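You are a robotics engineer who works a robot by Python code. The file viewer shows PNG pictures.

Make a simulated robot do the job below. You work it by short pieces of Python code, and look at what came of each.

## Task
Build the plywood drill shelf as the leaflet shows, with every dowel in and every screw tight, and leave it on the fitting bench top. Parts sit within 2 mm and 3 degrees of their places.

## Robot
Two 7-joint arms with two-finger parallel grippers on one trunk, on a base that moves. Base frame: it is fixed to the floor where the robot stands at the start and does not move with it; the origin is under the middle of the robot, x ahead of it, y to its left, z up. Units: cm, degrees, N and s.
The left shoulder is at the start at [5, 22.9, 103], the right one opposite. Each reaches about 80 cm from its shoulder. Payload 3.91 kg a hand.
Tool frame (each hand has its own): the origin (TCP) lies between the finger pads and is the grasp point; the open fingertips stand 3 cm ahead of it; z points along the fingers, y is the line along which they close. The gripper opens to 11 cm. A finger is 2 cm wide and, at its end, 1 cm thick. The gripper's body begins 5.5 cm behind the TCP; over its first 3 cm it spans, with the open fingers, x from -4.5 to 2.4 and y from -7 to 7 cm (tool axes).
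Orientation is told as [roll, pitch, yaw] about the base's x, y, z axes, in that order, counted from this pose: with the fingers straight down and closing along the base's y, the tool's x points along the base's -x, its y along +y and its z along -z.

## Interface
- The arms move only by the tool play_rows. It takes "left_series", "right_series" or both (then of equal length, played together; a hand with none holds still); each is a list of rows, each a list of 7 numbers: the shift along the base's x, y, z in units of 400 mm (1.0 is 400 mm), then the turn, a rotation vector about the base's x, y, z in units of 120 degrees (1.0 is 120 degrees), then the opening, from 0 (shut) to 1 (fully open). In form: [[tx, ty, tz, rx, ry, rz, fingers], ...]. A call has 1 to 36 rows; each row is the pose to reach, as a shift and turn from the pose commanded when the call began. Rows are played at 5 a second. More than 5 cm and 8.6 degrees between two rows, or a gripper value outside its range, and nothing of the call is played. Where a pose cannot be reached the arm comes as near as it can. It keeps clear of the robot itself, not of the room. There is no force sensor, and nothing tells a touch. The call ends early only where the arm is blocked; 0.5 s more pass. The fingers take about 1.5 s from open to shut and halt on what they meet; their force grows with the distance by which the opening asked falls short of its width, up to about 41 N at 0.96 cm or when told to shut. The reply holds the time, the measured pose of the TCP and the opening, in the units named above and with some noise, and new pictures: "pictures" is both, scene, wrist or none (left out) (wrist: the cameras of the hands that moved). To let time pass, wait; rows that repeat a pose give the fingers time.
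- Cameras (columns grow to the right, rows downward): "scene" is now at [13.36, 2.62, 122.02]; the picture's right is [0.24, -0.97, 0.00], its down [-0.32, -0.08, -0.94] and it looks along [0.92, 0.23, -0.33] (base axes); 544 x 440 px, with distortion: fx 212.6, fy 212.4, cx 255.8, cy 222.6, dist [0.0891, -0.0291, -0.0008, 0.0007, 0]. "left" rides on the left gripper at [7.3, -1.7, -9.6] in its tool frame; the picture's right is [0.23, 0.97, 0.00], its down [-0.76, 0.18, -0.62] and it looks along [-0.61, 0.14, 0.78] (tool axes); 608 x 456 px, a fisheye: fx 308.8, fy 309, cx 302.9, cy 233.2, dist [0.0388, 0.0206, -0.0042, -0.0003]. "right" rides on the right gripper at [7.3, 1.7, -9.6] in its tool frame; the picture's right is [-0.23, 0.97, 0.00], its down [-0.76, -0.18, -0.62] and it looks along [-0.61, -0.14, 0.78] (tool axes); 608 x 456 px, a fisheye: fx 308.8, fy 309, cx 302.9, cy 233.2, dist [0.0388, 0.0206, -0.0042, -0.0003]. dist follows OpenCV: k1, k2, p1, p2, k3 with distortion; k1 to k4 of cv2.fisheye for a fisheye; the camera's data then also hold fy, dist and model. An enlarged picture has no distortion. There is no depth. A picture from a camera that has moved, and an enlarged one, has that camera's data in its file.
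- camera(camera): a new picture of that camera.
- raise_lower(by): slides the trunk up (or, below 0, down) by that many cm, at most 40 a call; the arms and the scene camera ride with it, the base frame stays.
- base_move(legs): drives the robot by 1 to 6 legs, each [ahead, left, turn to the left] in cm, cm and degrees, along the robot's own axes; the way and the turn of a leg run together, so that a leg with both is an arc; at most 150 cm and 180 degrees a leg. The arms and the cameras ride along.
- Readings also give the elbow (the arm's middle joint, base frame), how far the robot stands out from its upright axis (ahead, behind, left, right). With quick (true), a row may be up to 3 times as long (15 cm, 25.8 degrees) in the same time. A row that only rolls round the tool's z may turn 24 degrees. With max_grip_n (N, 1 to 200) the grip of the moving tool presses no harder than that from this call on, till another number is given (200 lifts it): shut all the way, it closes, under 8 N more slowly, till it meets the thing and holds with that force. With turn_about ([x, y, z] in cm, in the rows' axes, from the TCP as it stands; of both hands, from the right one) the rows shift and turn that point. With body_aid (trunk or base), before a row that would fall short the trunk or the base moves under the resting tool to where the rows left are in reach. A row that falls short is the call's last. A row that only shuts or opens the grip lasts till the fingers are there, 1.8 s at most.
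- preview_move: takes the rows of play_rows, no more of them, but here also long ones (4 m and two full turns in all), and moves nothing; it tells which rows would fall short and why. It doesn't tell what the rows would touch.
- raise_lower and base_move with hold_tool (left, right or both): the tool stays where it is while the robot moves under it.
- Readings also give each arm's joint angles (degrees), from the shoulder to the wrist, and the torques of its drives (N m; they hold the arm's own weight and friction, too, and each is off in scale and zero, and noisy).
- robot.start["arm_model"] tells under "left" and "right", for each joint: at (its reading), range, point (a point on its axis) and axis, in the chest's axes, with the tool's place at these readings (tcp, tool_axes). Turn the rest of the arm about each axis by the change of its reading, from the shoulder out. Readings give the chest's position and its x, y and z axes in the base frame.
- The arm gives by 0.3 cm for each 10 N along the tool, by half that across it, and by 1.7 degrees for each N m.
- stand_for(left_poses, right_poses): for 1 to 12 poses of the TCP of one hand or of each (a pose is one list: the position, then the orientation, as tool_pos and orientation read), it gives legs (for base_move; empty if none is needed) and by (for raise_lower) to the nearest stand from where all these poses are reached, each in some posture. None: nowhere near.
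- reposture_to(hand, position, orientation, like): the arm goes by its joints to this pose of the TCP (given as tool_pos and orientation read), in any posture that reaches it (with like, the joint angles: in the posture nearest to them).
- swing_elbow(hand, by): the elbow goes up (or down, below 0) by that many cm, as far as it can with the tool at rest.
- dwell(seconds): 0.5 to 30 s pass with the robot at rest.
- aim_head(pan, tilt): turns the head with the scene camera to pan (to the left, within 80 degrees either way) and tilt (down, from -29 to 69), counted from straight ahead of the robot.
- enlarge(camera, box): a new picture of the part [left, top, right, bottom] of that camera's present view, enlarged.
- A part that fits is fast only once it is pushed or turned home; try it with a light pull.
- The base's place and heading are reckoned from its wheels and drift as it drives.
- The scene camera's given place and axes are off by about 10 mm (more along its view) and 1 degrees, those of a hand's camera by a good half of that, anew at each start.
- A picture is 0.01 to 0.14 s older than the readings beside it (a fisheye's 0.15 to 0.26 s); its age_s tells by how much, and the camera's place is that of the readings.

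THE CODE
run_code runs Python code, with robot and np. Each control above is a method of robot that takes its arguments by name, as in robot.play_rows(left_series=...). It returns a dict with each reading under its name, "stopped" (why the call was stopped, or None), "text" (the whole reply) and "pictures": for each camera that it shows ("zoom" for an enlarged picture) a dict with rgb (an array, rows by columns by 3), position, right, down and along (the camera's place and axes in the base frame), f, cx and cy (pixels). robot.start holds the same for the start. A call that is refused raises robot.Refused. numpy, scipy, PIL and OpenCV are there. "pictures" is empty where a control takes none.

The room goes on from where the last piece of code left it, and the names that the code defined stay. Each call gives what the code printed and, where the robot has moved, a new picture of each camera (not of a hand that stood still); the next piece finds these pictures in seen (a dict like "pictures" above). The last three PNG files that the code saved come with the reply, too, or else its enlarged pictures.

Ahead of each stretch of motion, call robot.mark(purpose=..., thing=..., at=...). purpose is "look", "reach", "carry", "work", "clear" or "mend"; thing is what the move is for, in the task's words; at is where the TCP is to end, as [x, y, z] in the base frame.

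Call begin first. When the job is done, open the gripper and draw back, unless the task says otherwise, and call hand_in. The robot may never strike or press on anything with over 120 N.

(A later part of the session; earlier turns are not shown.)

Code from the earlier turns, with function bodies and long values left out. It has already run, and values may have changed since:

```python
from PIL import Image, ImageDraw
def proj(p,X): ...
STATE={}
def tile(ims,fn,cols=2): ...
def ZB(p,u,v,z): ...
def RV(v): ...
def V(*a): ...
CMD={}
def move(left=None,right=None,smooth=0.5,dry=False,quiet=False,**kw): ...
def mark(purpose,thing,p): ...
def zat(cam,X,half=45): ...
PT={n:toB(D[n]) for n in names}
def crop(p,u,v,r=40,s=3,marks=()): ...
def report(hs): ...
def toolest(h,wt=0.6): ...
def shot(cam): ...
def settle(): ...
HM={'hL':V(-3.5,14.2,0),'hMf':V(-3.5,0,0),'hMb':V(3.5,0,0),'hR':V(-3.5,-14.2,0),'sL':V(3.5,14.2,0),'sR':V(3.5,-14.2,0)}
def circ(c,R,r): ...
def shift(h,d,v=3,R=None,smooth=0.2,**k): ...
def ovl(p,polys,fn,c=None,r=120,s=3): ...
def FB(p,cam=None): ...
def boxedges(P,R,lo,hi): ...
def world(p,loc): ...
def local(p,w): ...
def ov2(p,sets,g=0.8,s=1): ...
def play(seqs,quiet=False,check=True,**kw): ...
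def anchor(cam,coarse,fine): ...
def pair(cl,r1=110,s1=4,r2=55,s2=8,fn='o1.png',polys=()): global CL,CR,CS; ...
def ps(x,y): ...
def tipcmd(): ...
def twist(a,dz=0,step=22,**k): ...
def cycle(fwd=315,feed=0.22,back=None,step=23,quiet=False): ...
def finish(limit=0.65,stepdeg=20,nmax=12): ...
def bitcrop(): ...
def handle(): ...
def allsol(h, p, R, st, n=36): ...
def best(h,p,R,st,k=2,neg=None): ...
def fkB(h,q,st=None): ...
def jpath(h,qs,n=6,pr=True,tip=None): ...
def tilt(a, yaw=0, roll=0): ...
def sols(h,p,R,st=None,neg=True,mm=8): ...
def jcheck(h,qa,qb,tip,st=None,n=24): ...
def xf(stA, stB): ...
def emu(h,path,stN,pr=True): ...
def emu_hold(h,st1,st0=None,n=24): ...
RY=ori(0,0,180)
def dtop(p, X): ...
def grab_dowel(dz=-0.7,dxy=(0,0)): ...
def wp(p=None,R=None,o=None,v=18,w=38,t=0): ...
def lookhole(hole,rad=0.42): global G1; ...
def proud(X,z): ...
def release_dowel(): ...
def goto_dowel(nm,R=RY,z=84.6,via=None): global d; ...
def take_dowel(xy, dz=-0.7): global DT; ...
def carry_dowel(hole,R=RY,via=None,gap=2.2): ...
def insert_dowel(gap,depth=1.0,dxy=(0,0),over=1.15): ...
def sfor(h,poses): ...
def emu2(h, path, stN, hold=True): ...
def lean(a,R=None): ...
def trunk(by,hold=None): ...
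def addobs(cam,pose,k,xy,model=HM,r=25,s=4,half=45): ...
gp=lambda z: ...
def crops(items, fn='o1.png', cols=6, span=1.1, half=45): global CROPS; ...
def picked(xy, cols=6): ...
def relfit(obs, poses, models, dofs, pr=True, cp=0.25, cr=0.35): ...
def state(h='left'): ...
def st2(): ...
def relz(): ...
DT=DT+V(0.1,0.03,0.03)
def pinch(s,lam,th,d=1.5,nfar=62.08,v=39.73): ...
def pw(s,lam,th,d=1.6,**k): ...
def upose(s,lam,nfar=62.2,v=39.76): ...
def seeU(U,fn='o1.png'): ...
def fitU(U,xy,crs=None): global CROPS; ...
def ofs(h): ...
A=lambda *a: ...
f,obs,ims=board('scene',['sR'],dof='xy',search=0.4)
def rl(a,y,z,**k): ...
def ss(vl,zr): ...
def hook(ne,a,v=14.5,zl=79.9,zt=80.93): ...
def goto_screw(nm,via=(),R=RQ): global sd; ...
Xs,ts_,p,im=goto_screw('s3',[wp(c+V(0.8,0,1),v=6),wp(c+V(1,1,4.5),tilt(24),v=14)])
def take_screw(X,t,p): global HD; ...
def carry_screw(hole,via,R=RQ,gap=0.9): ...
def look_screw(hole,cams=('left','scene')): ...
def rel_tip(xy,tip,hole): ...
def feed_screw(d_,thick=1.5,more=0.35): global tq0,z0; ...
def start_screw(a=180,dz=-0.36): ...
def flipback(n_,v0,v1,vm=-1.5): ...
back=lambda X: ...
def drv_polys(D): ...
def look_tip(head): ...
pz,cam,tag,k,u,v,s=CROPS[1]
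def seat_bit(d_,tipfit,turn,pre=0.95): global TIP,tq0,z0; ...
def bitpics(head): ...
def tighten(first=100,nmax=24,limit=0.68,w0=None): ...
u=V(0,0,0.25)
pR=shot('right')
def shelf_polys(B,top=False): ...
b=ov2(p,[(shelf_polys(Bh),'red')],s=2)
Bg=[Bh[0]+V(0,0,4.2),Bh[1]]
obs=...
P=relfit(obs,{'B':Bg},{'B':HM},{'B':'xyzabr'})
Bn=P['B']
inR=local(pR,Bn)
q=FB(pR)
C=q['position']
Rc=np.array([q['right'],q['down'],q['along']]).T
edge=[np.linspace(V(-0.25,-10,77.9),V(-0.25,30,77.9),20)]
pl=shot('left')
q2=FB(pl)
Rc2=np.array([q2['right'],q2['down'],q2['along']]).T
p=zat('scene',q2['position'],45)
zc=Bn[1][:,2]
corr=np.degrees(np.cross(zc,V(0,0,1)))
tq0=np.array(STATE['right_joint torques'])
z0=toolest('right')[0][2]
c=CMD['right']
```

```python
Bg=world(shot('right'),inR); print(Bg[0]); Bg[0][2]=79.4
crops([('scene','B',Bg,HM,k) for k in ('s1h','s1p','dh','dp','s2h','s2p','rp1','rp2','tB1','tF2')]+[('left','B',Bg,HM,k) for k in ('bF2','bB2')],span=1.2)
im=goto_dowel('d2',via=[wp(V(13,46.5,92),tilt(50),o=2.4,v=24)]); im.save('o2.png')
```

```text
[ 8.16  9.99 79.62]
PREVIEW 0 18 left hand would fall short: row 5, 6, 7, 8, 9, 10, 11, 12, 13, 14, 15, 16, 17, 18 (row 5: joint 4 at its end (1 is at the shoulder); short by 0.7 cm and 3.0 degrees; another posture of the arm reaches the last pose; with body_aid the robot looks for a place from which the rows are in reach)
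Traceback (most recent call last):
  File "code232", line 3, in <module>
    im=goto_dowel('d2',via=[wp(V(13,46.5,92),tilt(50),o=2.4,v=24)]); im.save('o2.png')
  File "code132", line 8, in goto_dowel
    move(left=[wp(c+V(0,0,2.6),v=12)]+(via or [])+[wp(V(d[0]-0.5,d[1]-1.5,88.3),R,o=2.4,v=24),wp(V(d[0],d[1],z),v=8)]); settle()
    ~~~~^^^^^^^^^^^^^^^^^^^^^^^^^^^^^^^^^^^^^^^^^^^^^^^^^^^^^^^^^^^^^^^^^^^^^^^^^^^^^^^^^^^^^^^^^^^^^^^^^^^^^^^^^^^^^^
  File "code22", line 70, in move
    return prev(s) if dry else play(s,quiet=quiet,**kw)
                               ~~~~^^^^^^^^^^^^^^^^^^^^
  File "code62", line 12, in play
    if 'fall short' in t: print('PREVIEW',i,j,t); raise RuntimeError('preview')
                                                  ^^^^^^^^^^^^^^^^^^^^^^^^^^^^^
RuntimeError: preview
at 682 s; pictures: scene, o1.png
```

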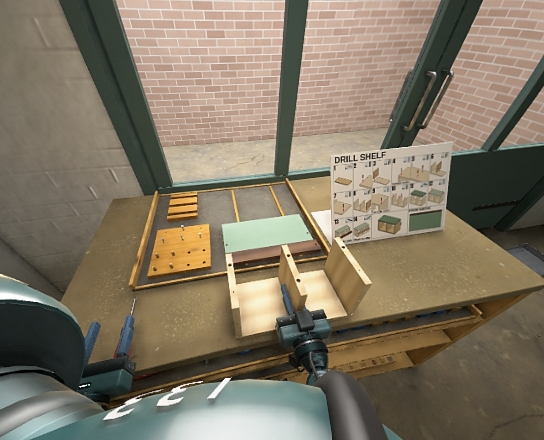

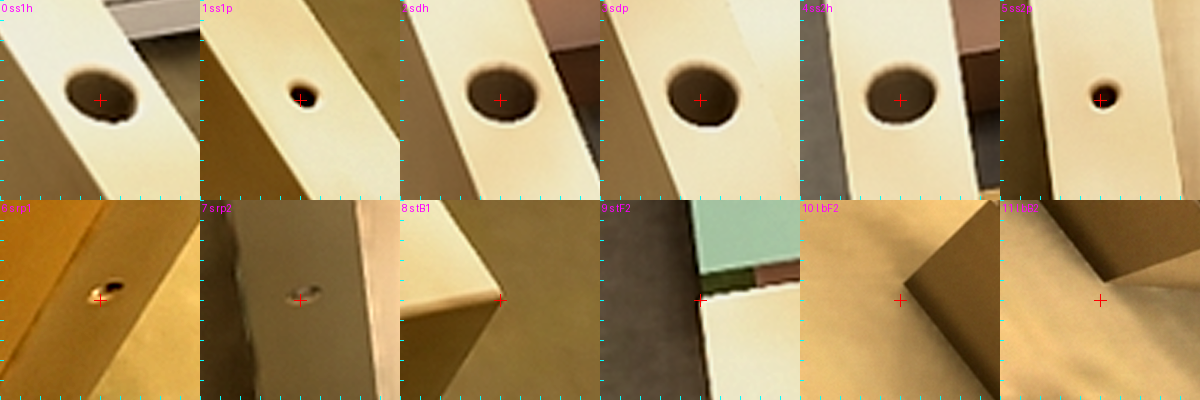

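```python
obs=picked({0:(101,95),1:(304,95),2:(502,94),3:(703,95),4:(901,95),5:(1104,95),6:(105,291),7:(304,294),8:(503,293),9:(699,295),10:(904,283),11:(1105,282)})
BRD=relfit(obs,{'B':Bg},{'B':HM},{'B':'xyzr'})['B']
d=PT['d2']; c=CMD['left'][0]
def dtail(d): return [wp(V(d[0]+0.3,d[1],87.5),RY,o=2.4,v=20),wp(V(d[0],d[1],84.6),v=8)]
for via in ([wp(V(20,48,89),tilt(75),o=2.4,v=24),wp(V(27,44,89),tilt(35),v=24)],[wp(V(20,46,88),tilt(65),o=2.4,v=24)],[wp(V(16,46,87.5),tilt(80),o=2.4,v=24),wp(V(26,42,88),tilt(45),v=24)]):
    move(left=via+dtail(d),dry=True)
```

```text
B [ 8.24  9.94 79.51] [   0.2    -0.06 -179.93]
{'left': array([ 0.05, -0.  ,  0.03, -0.03, -0.02,  0.06]), 'scene': array([-0.05,  0.  , -0.03,  0.02,  0.01, -0.01])}
[('ss1h', (0.1, -0.2)), ('ss1p', (-0.1, -0.2)), ('sdh', (0.1, 0.0)), ('sdp', (0.0, -0.1)), ('ss2h', (0.1, 0.0)), ('ss2p', (-0.2, 0.0)), ('srp1', (-0.2, 0.3)), ('srp2', (-0.1, 0.2)), ('stB1', (0.0, 0.0)), ('stF2', (0.3, -0.0)), ('lbF2', (0.0, -0.0)), ('lbB2', (-0.0, 0.0))]
18 rows: every row is in reach
17 rows: every row is in reach
18 rows: every row is in reach
at 682 s; pictures: scene
```

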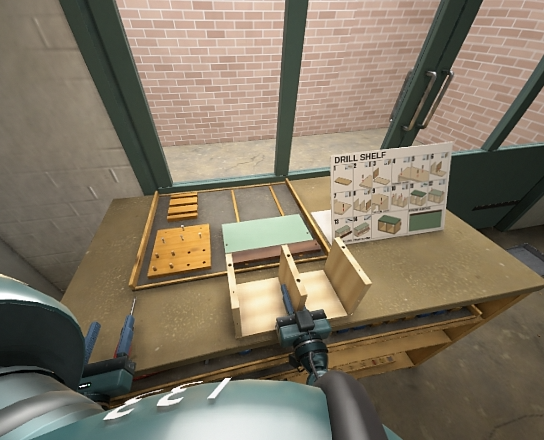

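```python
pl=shot('left'); print('tip',ZB(pl,273,215,79.25),'collar',ZB(pl,271,277,79.25))
BRD=[V(8.24,9.94,79.45),RV([0,0,180.07])]
def dlook():
    p=zat('left',d,45)
    return ovl(p,[circ(d,np.eye(3),0.27),circ(d-V(0,0,0.2),np.eye(3),0.4),circ(d-V(0,0,2),np.eye(3),0.4)],None,d,150,2)
mark('reach','dowel',V(d[0],d[1],83.9))
move(left=[wp(V(20,46,88),tilt(65),o=2.4,v=24)]+dtail(d)); settle()
dlook().save('o1.png')
```

```text
tip [16.68 50.61 79.25] collar [ 9.52 50.25 79.25]
left cmd [24.3  41.43 84.6 ] [  0.   0. 180.] | off [0.02 0.02 0.17] [-0.   -0.11  0.1 ] [ 0.09  0.07 -0.01] [ 0.1   0.1  -0.03] | w 2.44 
   q [15.2, 63.2, -23.5, 102.7, 63.5, -89.8, -125.6] tq [7.72, 8.55, 4.47, 2.18, -0.02, 0.11, 0.09] elbow [  5.  65. 105.]
at 687 s; pictures: scene, left, o1.png
```

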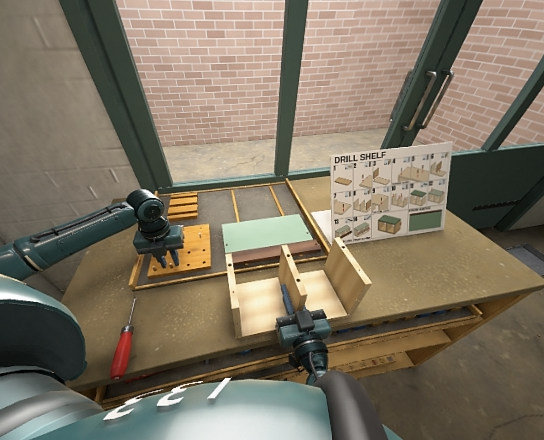

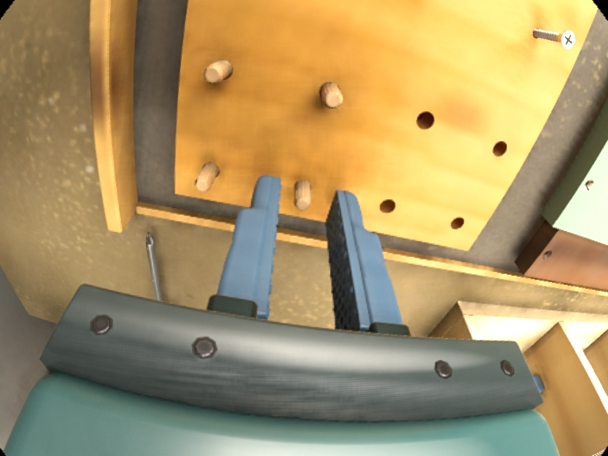

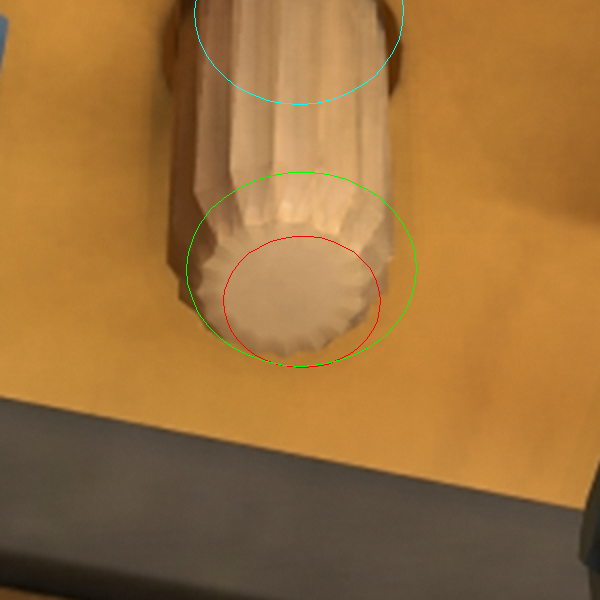

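```python
take_dowel((283,288)).save('o1.png')
H1=BRD[0]+BRD[1]@HM['s1h']; print(H1)
def carry_path(hole,R=RY,gap=1.6):
    hov=hole+V(0,0,gap)-R@(DT+V(0,0,3)); c=CMD['left'][0]
    return hov,[wp(c+V(0,0,1.6),v=6),wp(c+V(-0.3,-0.5,6),v=16),wp(V(21,34,100.5),R,v=24),wp(hov+V(1,3,2.2),R,v=24),wp(hov,v=10)]
hov,pa=carry_path(H1); move(left=pa+[wp(hov-V(0,0,4.5))],dry=True)
```

```text
in tool [ 0.05 -0.1   2.54]
w 0.6
DT [ 0.02 -0.12  1.98]
[11.76 -4.31 93.45]
19 rows: every row is in reach
at 690 s; pictures: scene, left, o1.png
```

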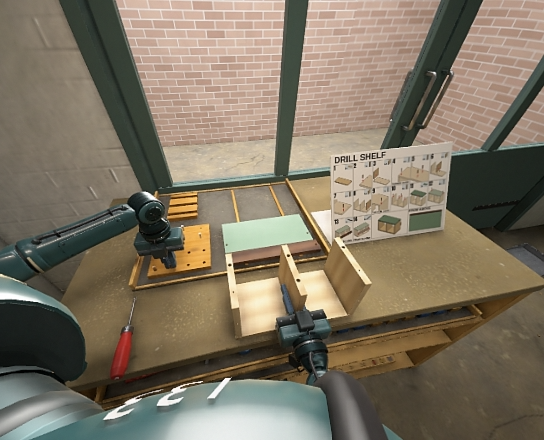

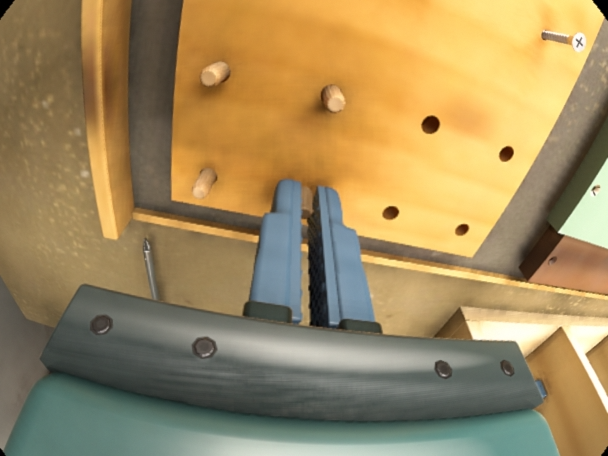

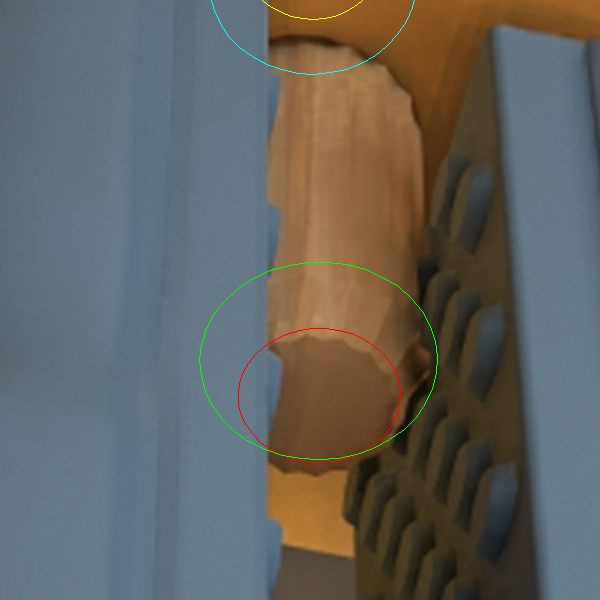

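```python
DT=V(0.0,0,1.95)
def carry2(hole,gap=1.6):
    hov,pa=carry_path(hole,RY,gap); mark('carry','dowel',hov-V(0,0,gap+1)); move(left=pa); settle()
    return lookhole(hole)
X,bot,im=carry2(H1); im.save('o1.png')
```

```text
left cmd [ 11.76  -4.31 100.  ] [  0.   0. 180.] | off [-0.09 -0.19  0.3 ] [-0.13 -0.24  0.32] [0.09 0.16 0.08] [ 0.1   0.1  -0.03] | w 0.6 
   q [83.4, -2.7, -76.2, 57.1, 76.8, -98.1, -89.3] tq [18.11, -0.56, 4.2, 1.64, -0.12, 0.09, 0.06] elbow [ 10.  25. 115.]
hole [11.88 -4.3  93.45] dowel end [11.68 -4.48 95.38] d [ 0.2   0.18 -1.93]
at 695 s; pictures: scene, left, o1.png
```

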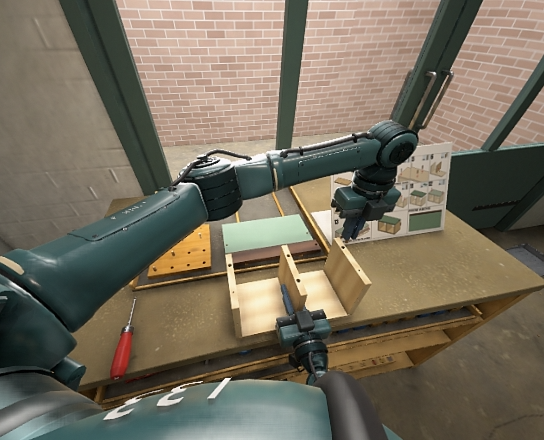

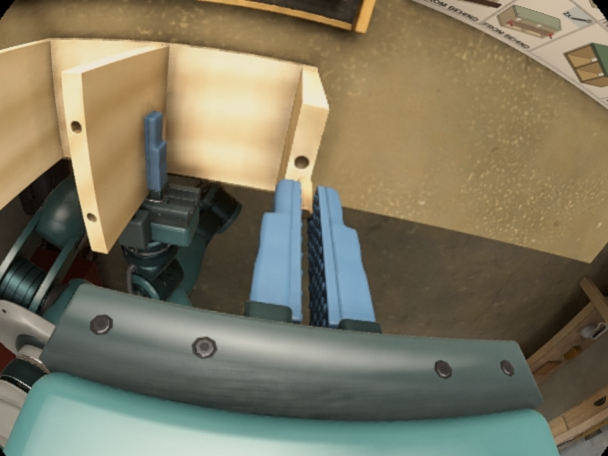

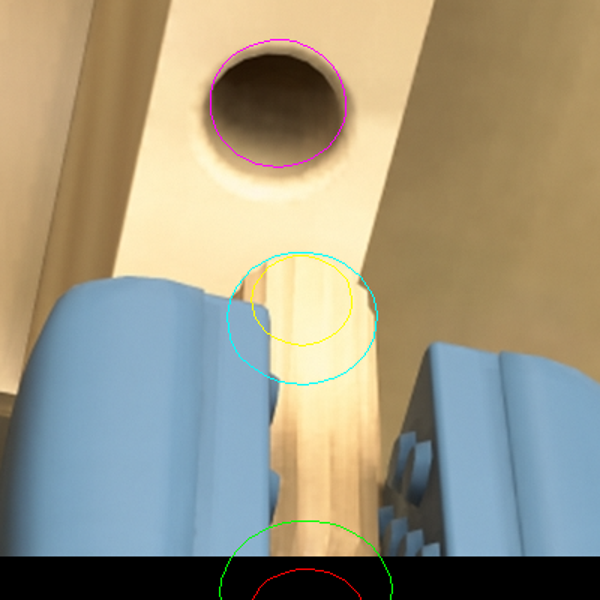

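```python
ok=insert_dowel(1.93,depth=1.0,dxy=(0.13,0.17),over=1.15); print(ok, toolest('left')[0])
def sidepic(X,z):
    p=zat('scene',X+V(0,0,1),20); return ovl(p,[circ(V(X[0],X[1],z),np.eye(3),0.4),circ(V(X[0],X[1],z+0.8),np.eye(3),0.4),circ(V(X[0],X[1],z+1),np.eye(3),0.27),circ(V(X[0],X[1],z+2),np.eye(3),0.27)],None,X+V(0,0,1),150,2)
sidepic(H1,93.5).save('o1.png')
```

```text
F [-1.06  2.23 -4.99] sunk 0.4169421447284447
F [ -0.42  -1.66 -21.27] sunk 1.0652284203575915 w 0.6 off [-0.13 -0.09  1.34] [-0.14 -0.11  1.48]
True [11.75 -4.24 97.33]
at 698 s; pictures: scene, left, o1.png
```

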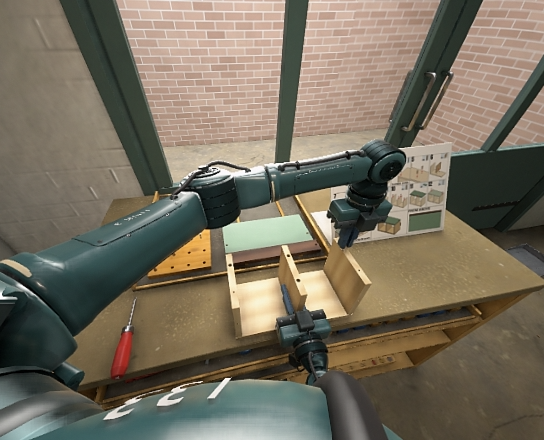

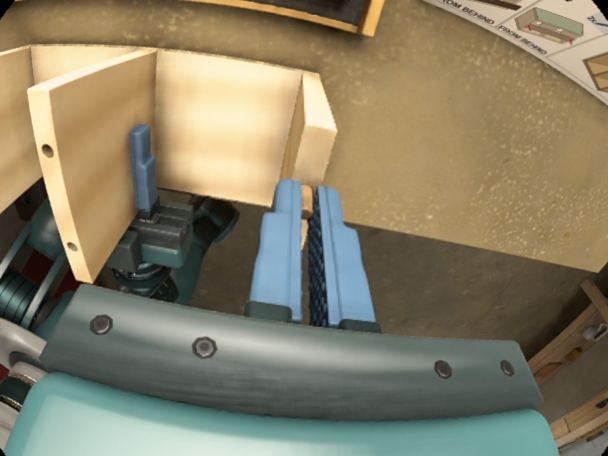

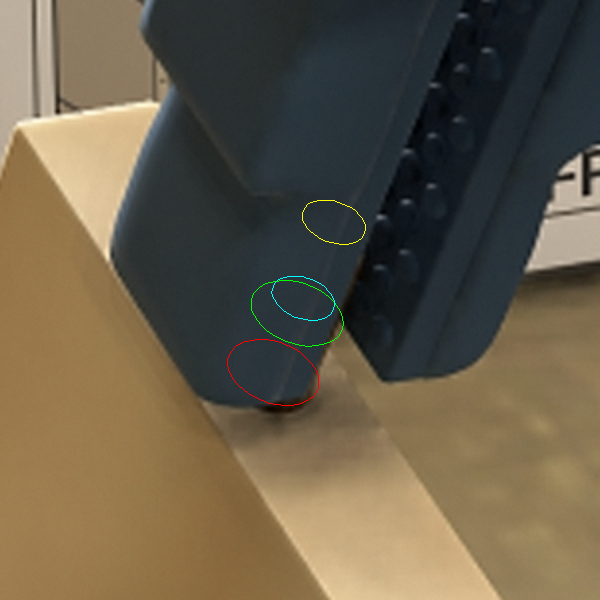

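```python
def press_dowel(zc=95.15,ztop=99.0):
    global tq0,z0
    c=CMD['left']; P=c[0].copy(); up=toolest('left')[0][2]-P[2]-0.25
    mark('work','dowel',V(P[0],P[1],97.4))
    at=lambda z,o:[V(P[0],P[1],z),c[1],o]
    z1=P[2]+up
    play({'left':[at(P[2]+up/2,0),at(z1,0),at(z1,1.3),at(z1+0.3,1.5),at((z1+ztop)/2+0.3,1.5),at(ztop,1.5),at(ztop,0),at(ztop,0)]},quiet=True,check=False)
    tq0=np.array(STATE['left_joint torques']); z0=toolest('left')[0][2]; print('z above',z0,'w',STATE['left_width'])
    if STATE['left_width']>0.3: print('STILL ON DOWEL'); return
    move(left=[wp(V(P[0],P[1],zc),v=2.6)],smooth=0.2,quiet=True); settle()
    F=state('left'); print('z',toolest('left')[0])
press_dowel()
sidepic(H1,93.5).save('o1.png')
```

```text
z above 99.06273777102471 w 0.0
F [ -0.5  -5.5 -40.8] M [-0.58  0.14  0.01] hand down 1.56 off [-0.04 -0.17  2.35] [-0.8 -0.4 -0. ] w 0.0
z [11.85 -4.3  97.5 ]
at 704 s; pictures: scene, left, o1.png
```

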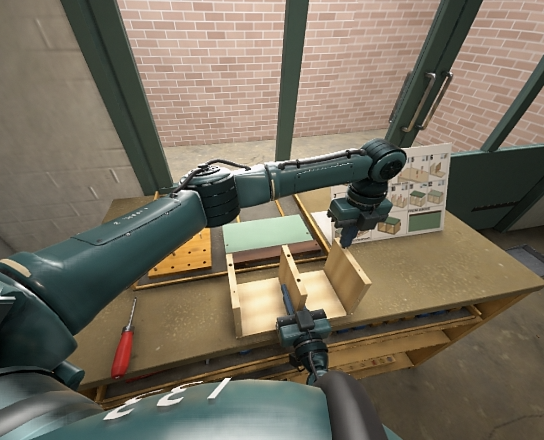

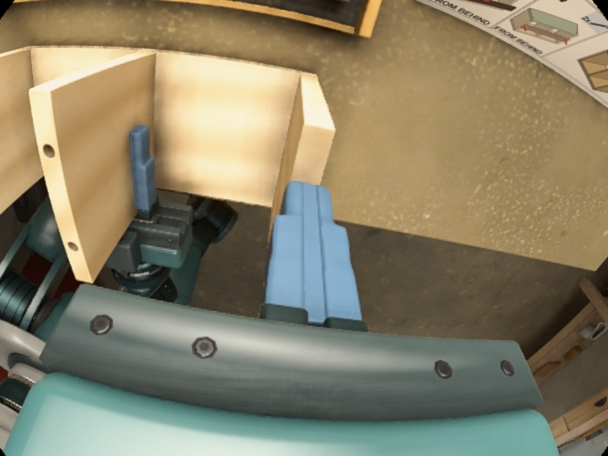

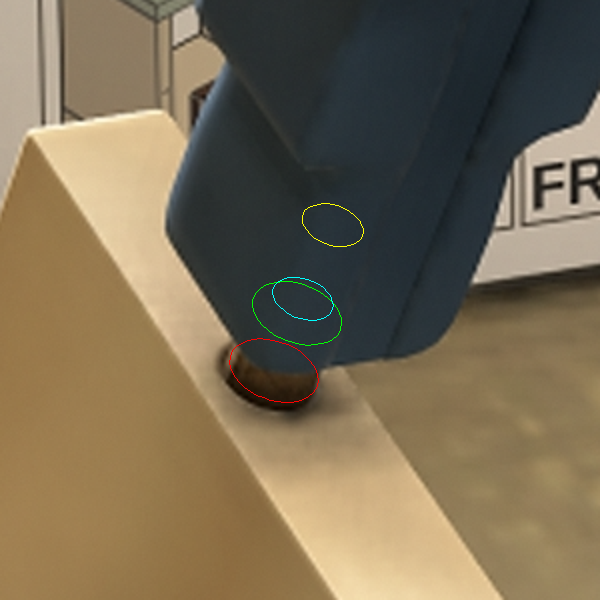

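```python
c=CMD['left'][0].copy(); mark('clear','dowel',V(c[0]+1,c[1]+3,102))
move(left=[wp(V(c[0],c[1],98.5),v=8),wp(V(c[0]+1,c[1]+3,102),o=2.4,v=16)],smooth=0.3,quiet=True)
def dowelpic(X,z=93.45,h=1.0):
    p=zat('scene',X+V(0,0,0.5),14); I=np.eye(3)
    return ovl(p,[circ(V(X[0],X[1],z),I,0.4),circ(V(X[0],X[1],z+h-0.2),I,0.4),circ(V(X[0],X[1],z+h),I,0.27)],None,X+V(0,0,0.5),150,2)
def dowelpicL(X,z=93.45,h=1.0):
    p=zat('left',X+V(0,0,0.5),45); I=np.eye(3)
    return ovl(p,[circ(V(X[0],X[1],z),I,0.4),circ(V(X[0],X[1],z+h-0.2),I,0.4),circ(V(X[0],X[1],z+h),I,0.27)],None,X+V(0,0,0.5),150,2)
settle(); tile([dowelpic(H1),dowelpicL(H1)],'o1.png')
```

```text
at 706 s; pictures: scene, left, o1.png
```

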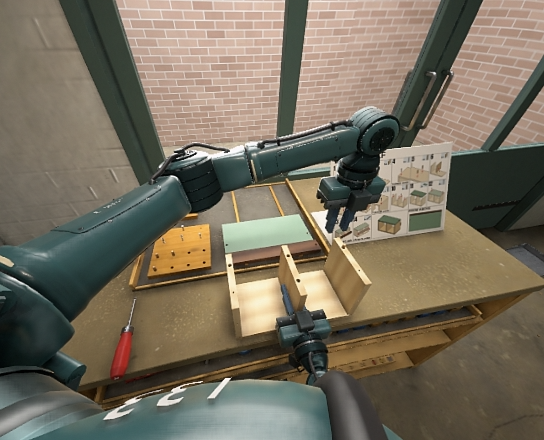

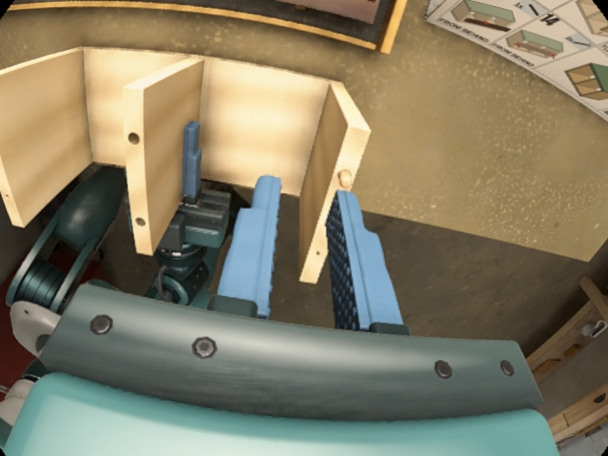

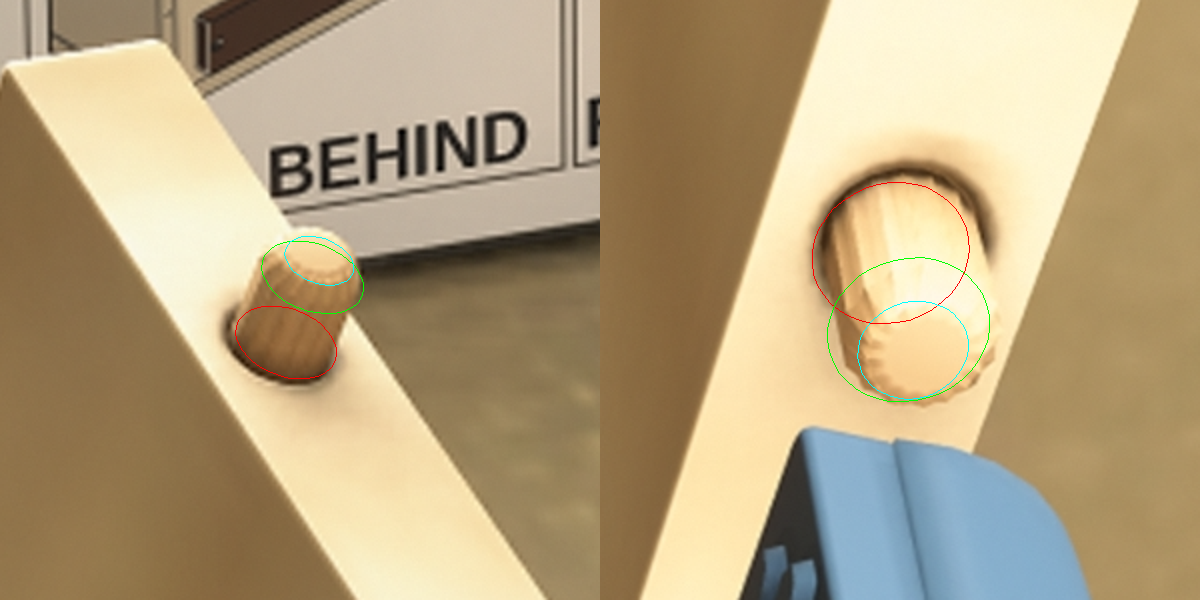

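```python
before=dowelpic(H1)
def push_home(xy,zc=94.65,zup=102,d=(1,3)):
    c=CMD['left']; R=c[1]; at=lambda z,o=0:[V(xy[0],xy[1],z),R,o]
    zs=[98.2,97.4,96.6,95.8,95.2,zc,zc,96,98]
    seq=[at(z) for z in zs if z<c[0][2] or z==98]+[[V(xy[0]+d[0]*0.3,xy[1]+d[1]*0.3,100.2),R,1.2],[V(xy[0]+d[0],xy[1]+d[1],zup),R,2.4]]
    play({'left':seq},quiet=True,check=False)
mark('work','dowel',V(11.87,-4.15,97.4))
move(left=[wp(V(11.9,-4.0,100),o=0,v=10),wp(V(11.87,-4.15,98.8),v=6)],smooth=0.3,quiet=True); print(STATE['left_width'])
push_home((11.87,-4.15)); settle()
tile([before,dowelpic(H1)],'o1.png')
```

```text
0.02
at 712 s; pictures: scene, o1.png
```

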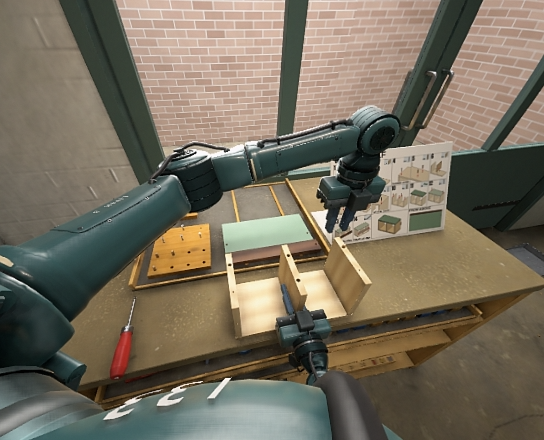

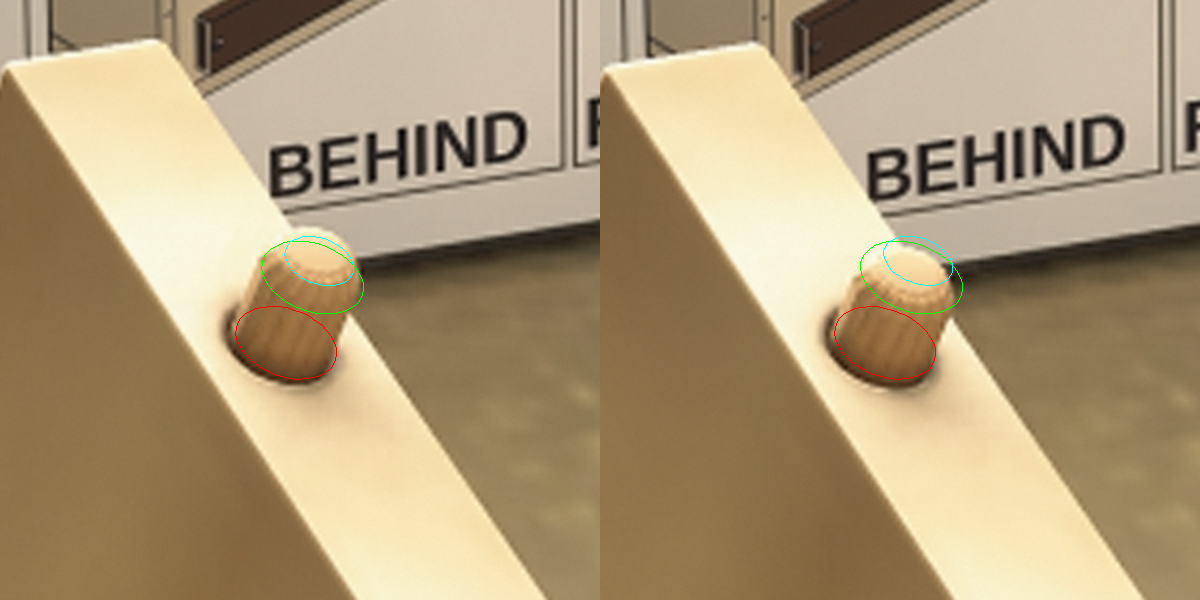

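```python
def fetch_dowel(nm):
    global d
    d=PT[nm]+V(0.03,0.08,0); mark('reach','dowel',V(d[0],d[1],83.9))
    c=CMD['left'][0]; via=[wp(V(21,32,100),RY,o=2.4,v=24)] if c[1]<26 else []
    move(left=via+[wp(V(d[0]-0.3,d[1]-1.5,89.5),RY,o=2.4,v=24),wp(V(d[0],d[1],84.6),v=9)],quiet=True); settle()
    dlook().save('o1.png')
fetch_dowel('d3')
```

```text
at 716 s; pictures: scene, right, left, o1.png
```

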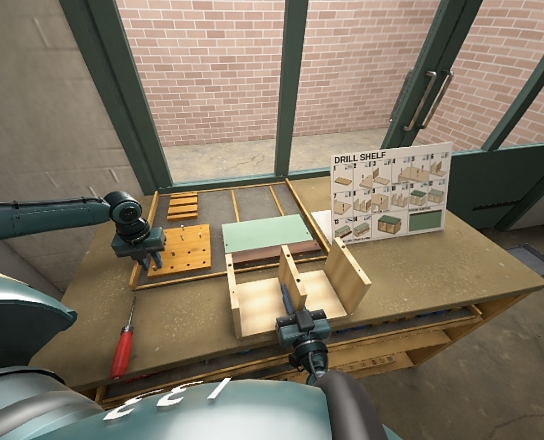

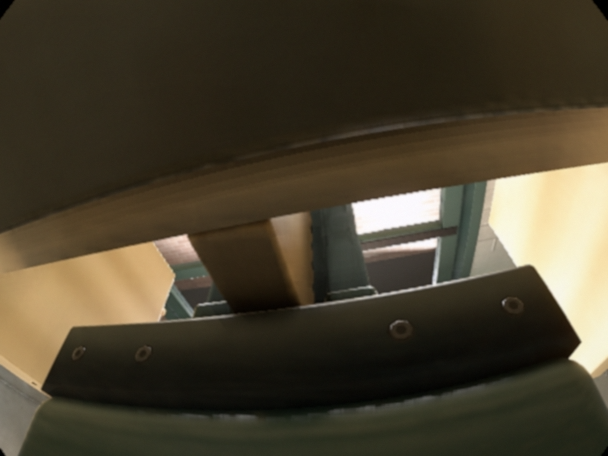

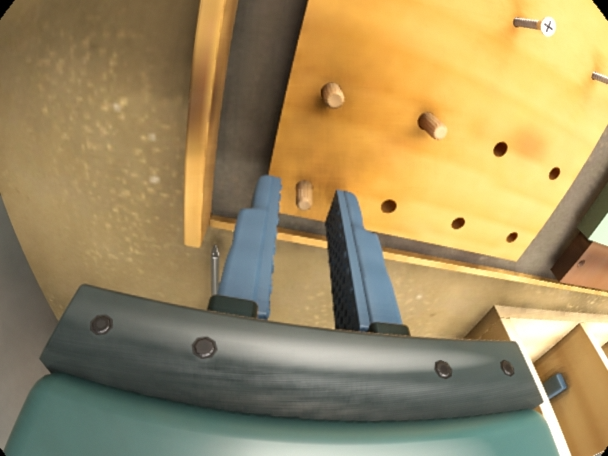

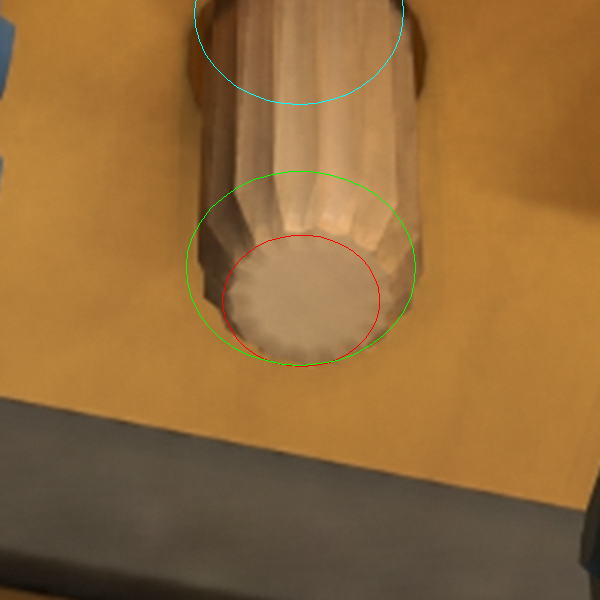

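```python
a=take_dowel((308,298))
H2=BRD[0]+BRD[1]@HM['dp']
X,bot,im=carry2(H2); tile([a,im],'o1.png')
```

```text
in tool [ 0.03 -0.02  2.57]
w 0.61
DT [ 0.13 -0.04  2.09]
left cmd [  4.61   9.94 100.14] [  0.   0. 180.] | off [-0.19 -0.19  0.09] [-0.04 -0.17  0.11] [0.06 0.13 0.11] [0.1  0.   0.07] | w 0.61 
   q [82.5, 22.3, -80.7, 106.9, 85.3, -98.1, -63.6] tq [14.32, -0.53, 4.78, 1.09, -0.07, 0.06, 0.1] elbow [ 16.  37. 115.]
hole [ 4.89  9.94 93.45] dowel end [ 4.66  9.85 95.1 ] d [ 0.23  0.09 -1.65]
at 723 s; pictures: scene, left, o1.png
```

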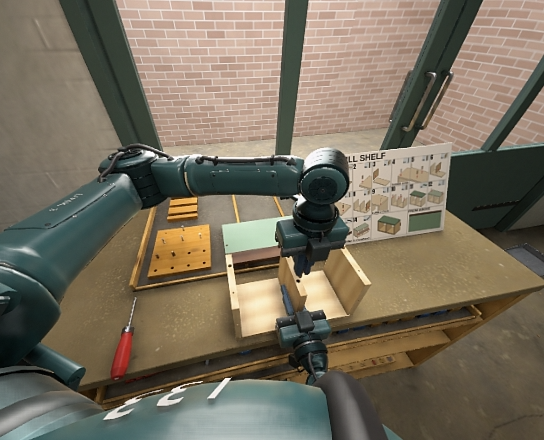

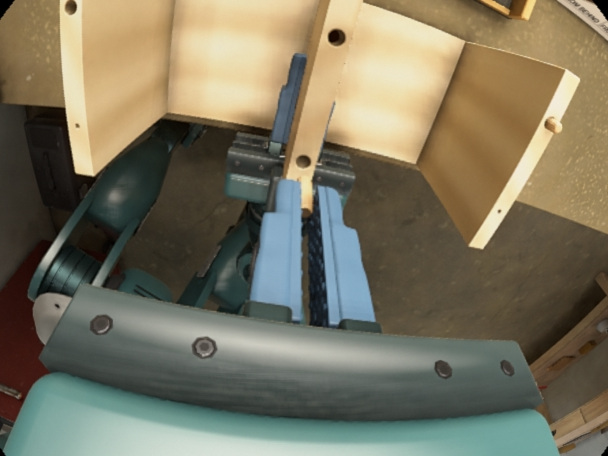

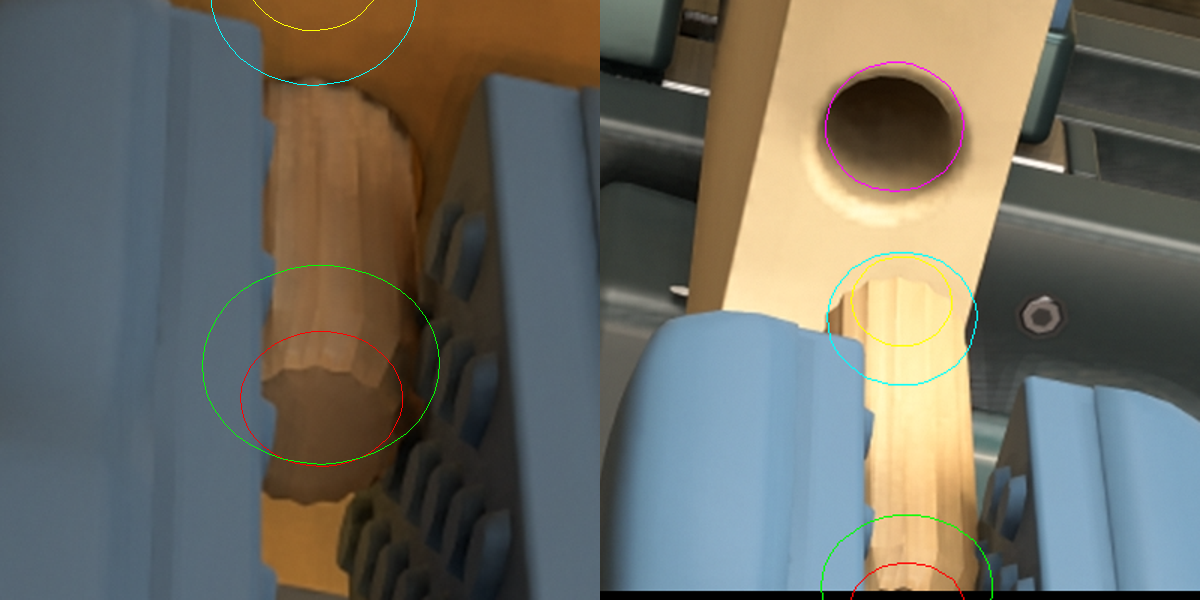

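```python
def press2(ztop=99.1,d=(1,3),zc=94.7):
    c=CMD['left']; P=c[0].copy(); up=toolest('left')[0][2]-P[2]-0.25
    mark('work','dowel',V(P[0],P[1],97.4))
    at=lambda z,o:[V(P[0],P[1],z),c[1],o]
    z1=P[2]+up
    play({'left':[at(P[2]+up/2,0),at(z1,0),at(z1,1.3),at(z1+0.4,1.5),at((z1+ztop)/2+0.4,1.5),at(ztop,1.5),at(ztop,0)]},quiet=True,check=False)
    print('z above',toolest('left')[0][2],'w',STATE['left_width'])
    if STATE['left_width']>0.3: print('STILL ON DOWEL'); return False
    push_home(P[:2],zc=zc,d=d); return True
DT=V(0,0,2.0)
if insert_dowel(1.72,depth=1.0,dxy=(0.27,0.08),over=1.15):
    press2(d=(2,3)); settle()
    tile([dowelpic(H2),dowelpicL(H2)],'o1.png')
```

```text
F [ 2.18 -1.39 -1.43] sunk 0.1215271687313606
NOT IN
at 724 s; pictures: scene, left
```

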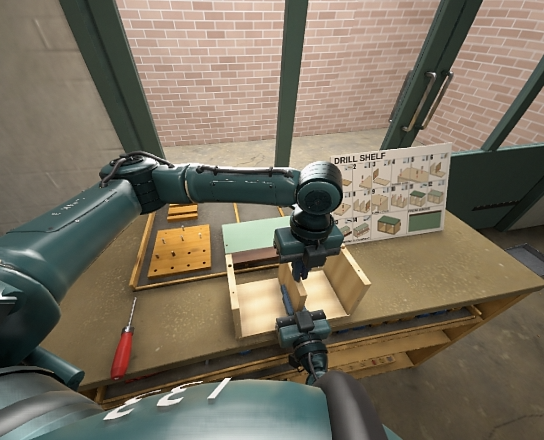

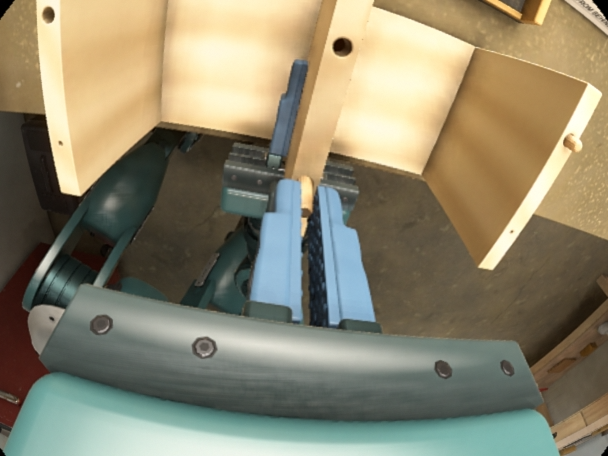

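```python
report(['left'])
tile([dowelpic(H2,h=2.8),dowelpicL(H2,h=2.8)],'o1.png')
```

```text
left cmd [ 4.88 10.02 97.92] [  0.   0. 180.] | off [-0.22 -0.14  0.47] [-0.17  0.    0.39] [-0.04  0.34  0.  ] [ 0.    0.4  -0.03] | w 0.61 
   q [80.4, 23.0, -82.2, 106.9, 82.9, -96.2, -64.5] tq [13.55, 0.24, 4.85, -0.06, -0.59, -0.4, -0.03] elbow [ 16.  38. 114.]
at 724 s; pictures: o1.png
```

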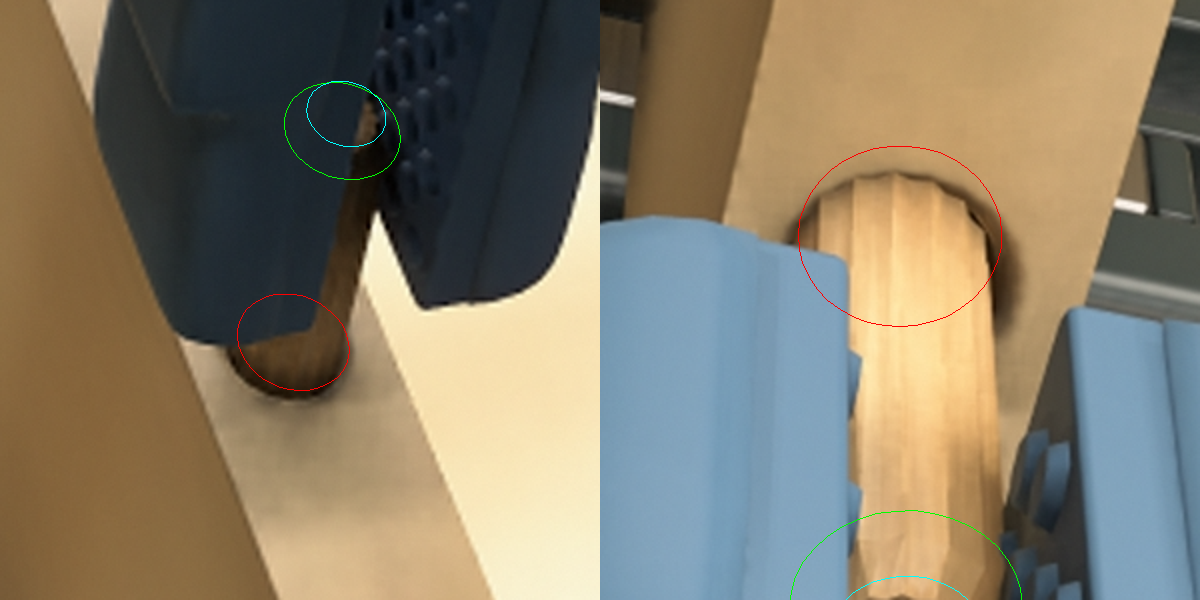

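```python
tq0=np.array(STATE['left_joint torques']); z0=toolest('left')[0][2]
shift('left',[0,0,-1.8],v=2.2,quiet=True); F=state('left')
if z0-toolest('left')[0][2]>0.55:
    press2(d=(2,3)); settle()
    tile([dowelpic(H2),dowelpicL(H2)],'o1.png')
```

```text
F [ -1.   -3.  -18.2] M [-0.54  0.06  0.09] hand down 0.99 off [-0.2  -0.11  1.24] [-0.1  0.   0. ] w 0.61
z above 99.33629599622483 w 0.04
at 732 s; pictures: scene, left, o1.png
```

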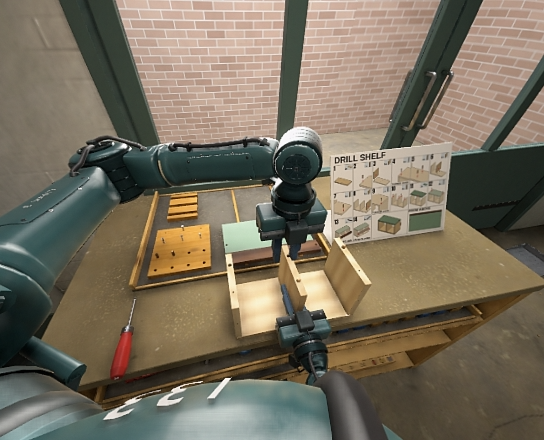

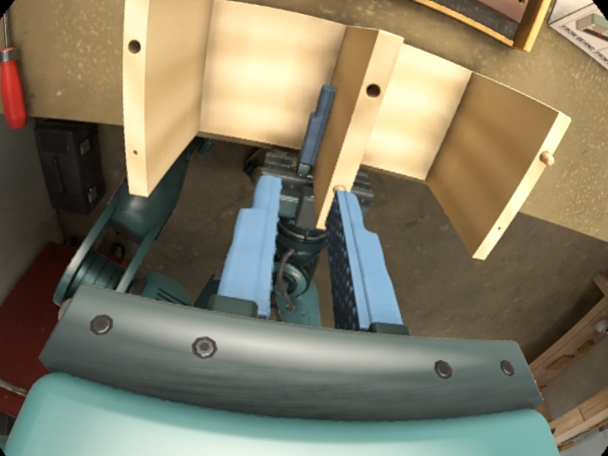

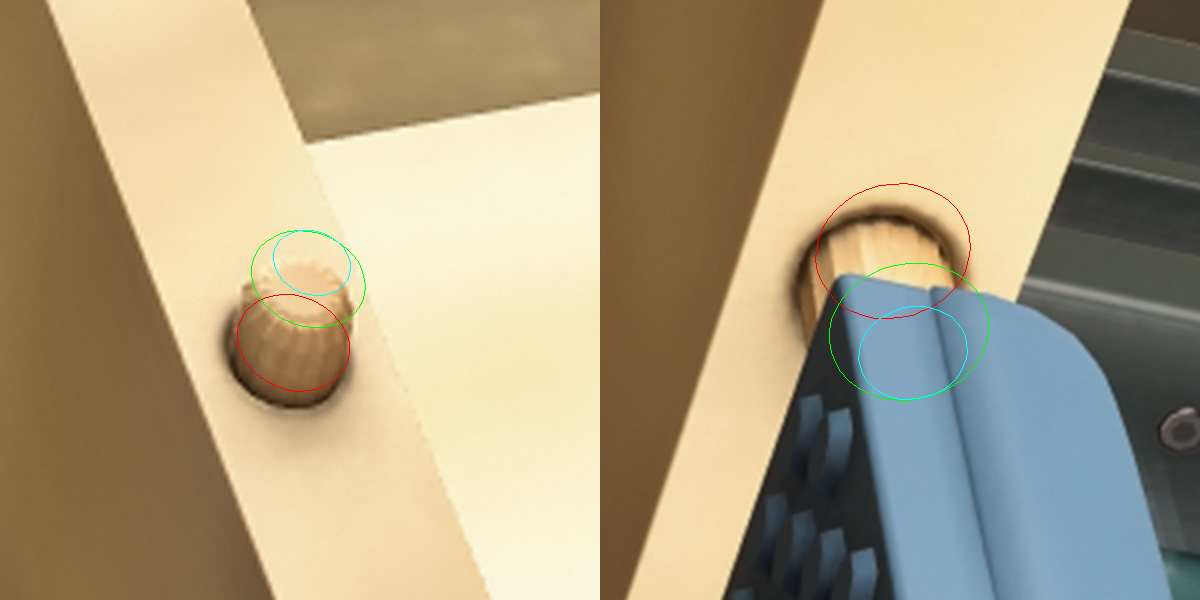

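```python
H3=BRD[0]+BRD[1]@HM['dh']; H4=BRD[0]+BRD[1]@HM['s2h']
def stretch(im,lo=0.5,hi=99.5,g=1.0):
    a=np.array(im).astype(float); l,h=np.percentile(a,lo),np.percentile(a,hi); return Image.fromarray((np.clip((a-l)/(h-l),0,1)**g*255).astype(np.uint8))
def avgzoom(cam,X,half,n=6):
    ps=[zat(cam,X,half) for i in range(n)]; p=dict(ps[0]); p['rgb']=np.mean([q['rgb'].astype(float) for q in ps],0).round().astype(np.uint8); return p
pz=avgzoom('left',H3,45); u,v=proj(FB(pz),H3)[0]
im=crop(pz,u,v,60,5); a=stretch(im,0.2,30,0.8)
I=np.eye(3); b=ovl(pz,[circ(H3,I,0.4),circ(H3-V(0,0,2),I,0.4),circ(H3-V(0,0,2.3),I,0.4)],None,H3,60,5)
tile([a,b],'o1.png'); print(FB(pz)['position'])
ims=[]
for H in (H1,H2):
    p=avgzoom('scene',H+V(0,0,0.5),45); u,v=proj(FB(p),H+V(0,0,0.5))[0]; ims.append(stretch(crop(p,u,v,50,6),g=1.3))
    print(u,v,[proj(FB(p),H+V(0,0,h))[0] for h in (0,1)], p['f']/np.linalg.norm(H-FB(p)['position']))
tile(ims,'o2.png')
```

```text
Traceback (most recent call last):
  File "code246", line 6, in <module>
    pz=avgzoom('left',H3,45); u,v=proj(FB(pz),H3)[0]
                                       ~~^^^^
  File "code47", line 5, in FB
    q=fix(p,cam,base=BOLD if id(p) in OLD else None); Q,t,_=p.get('frame',FRAME0)
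  File "code18", line 41, in fix
    cam=cam or CAM[id(p)]; e=ERR[cam] if e is None else e
               ~~~^^^^^^^
KeyError: 139690666111488
at 732 s; pictures: 3311_zoom.png, 3315_zoom.png, 3319_zoom.png
```

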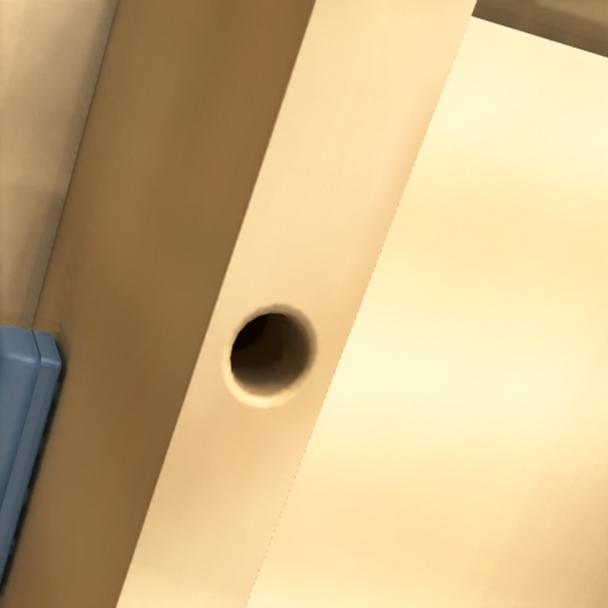

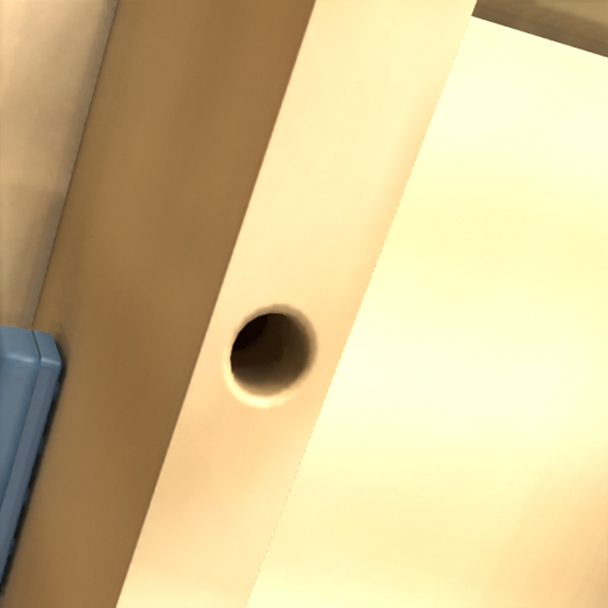

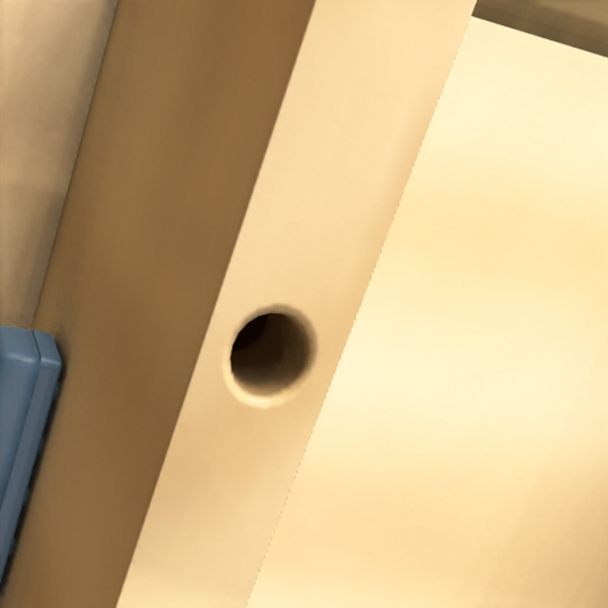

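```python
def avgzoom(cam,X,half,n=4):
    ps=[zat(cam,X,half) for i in range(n)]; p=ps[0]; p['rgb']=np.mean([q['rgb'].astype(float) for q in ps],0).round().astype(np.uint8); return p
pz=avgzoom('left',H3,45); Hm=ZB(pz,269,355,93.45); print(Hm)
u,v=proj(FB(pz),Hm)[0]
a=stretch(crop(pz,u,v,60,5),0.2,25,0.7)
I=np.eye(3); pz2=pz; keep=pz['rgb'].copy(); pz['rgb']=np.array(stretch(Image.fromarray(keep),0.02,20,0.45))
b=ovl(pz,[circ(Hm,I,0.5),circ(Hm-V(0,0,0.1),I,0.41),circ(Hm-V(0,0,2),I,0.41),circ(Hm-V(0,0,2.3),I,0.41)],None,Hm,60,5)
tile([a,b],'o1.png'); print(FB(pz)['position'])
ims=[]
for H in (H1,H2):
    p=avgzoom('scene',H+V(0,0,0.5),45); u,v=proj(FB(p),H+V(0,0,0.5))[0]; ims.append(stretch(crop(p,u,v,50,6),g=1.3))
    print(u,v,[proj(FB(p),H+V(0,0,h))[0] for h in (0,1)], p['f']/np.linalg.norm(H-FB(p)['position']))
tile(ims,'o2.png')
```

```text
[11.55  9.98 93.45]
[ 14.31  14.88 111.56]
276.4714435888278 220.59903091057214 [array([273.17, 228.77]), array([279.81, 212.33])] 22.37265746721626
272.2324602176028 222.77219281020484 [array([270.38, 230.68]), array([274.11, 214.75])] 26.335087872069078
at 732 s; pictures: o1.png, o2.png
```

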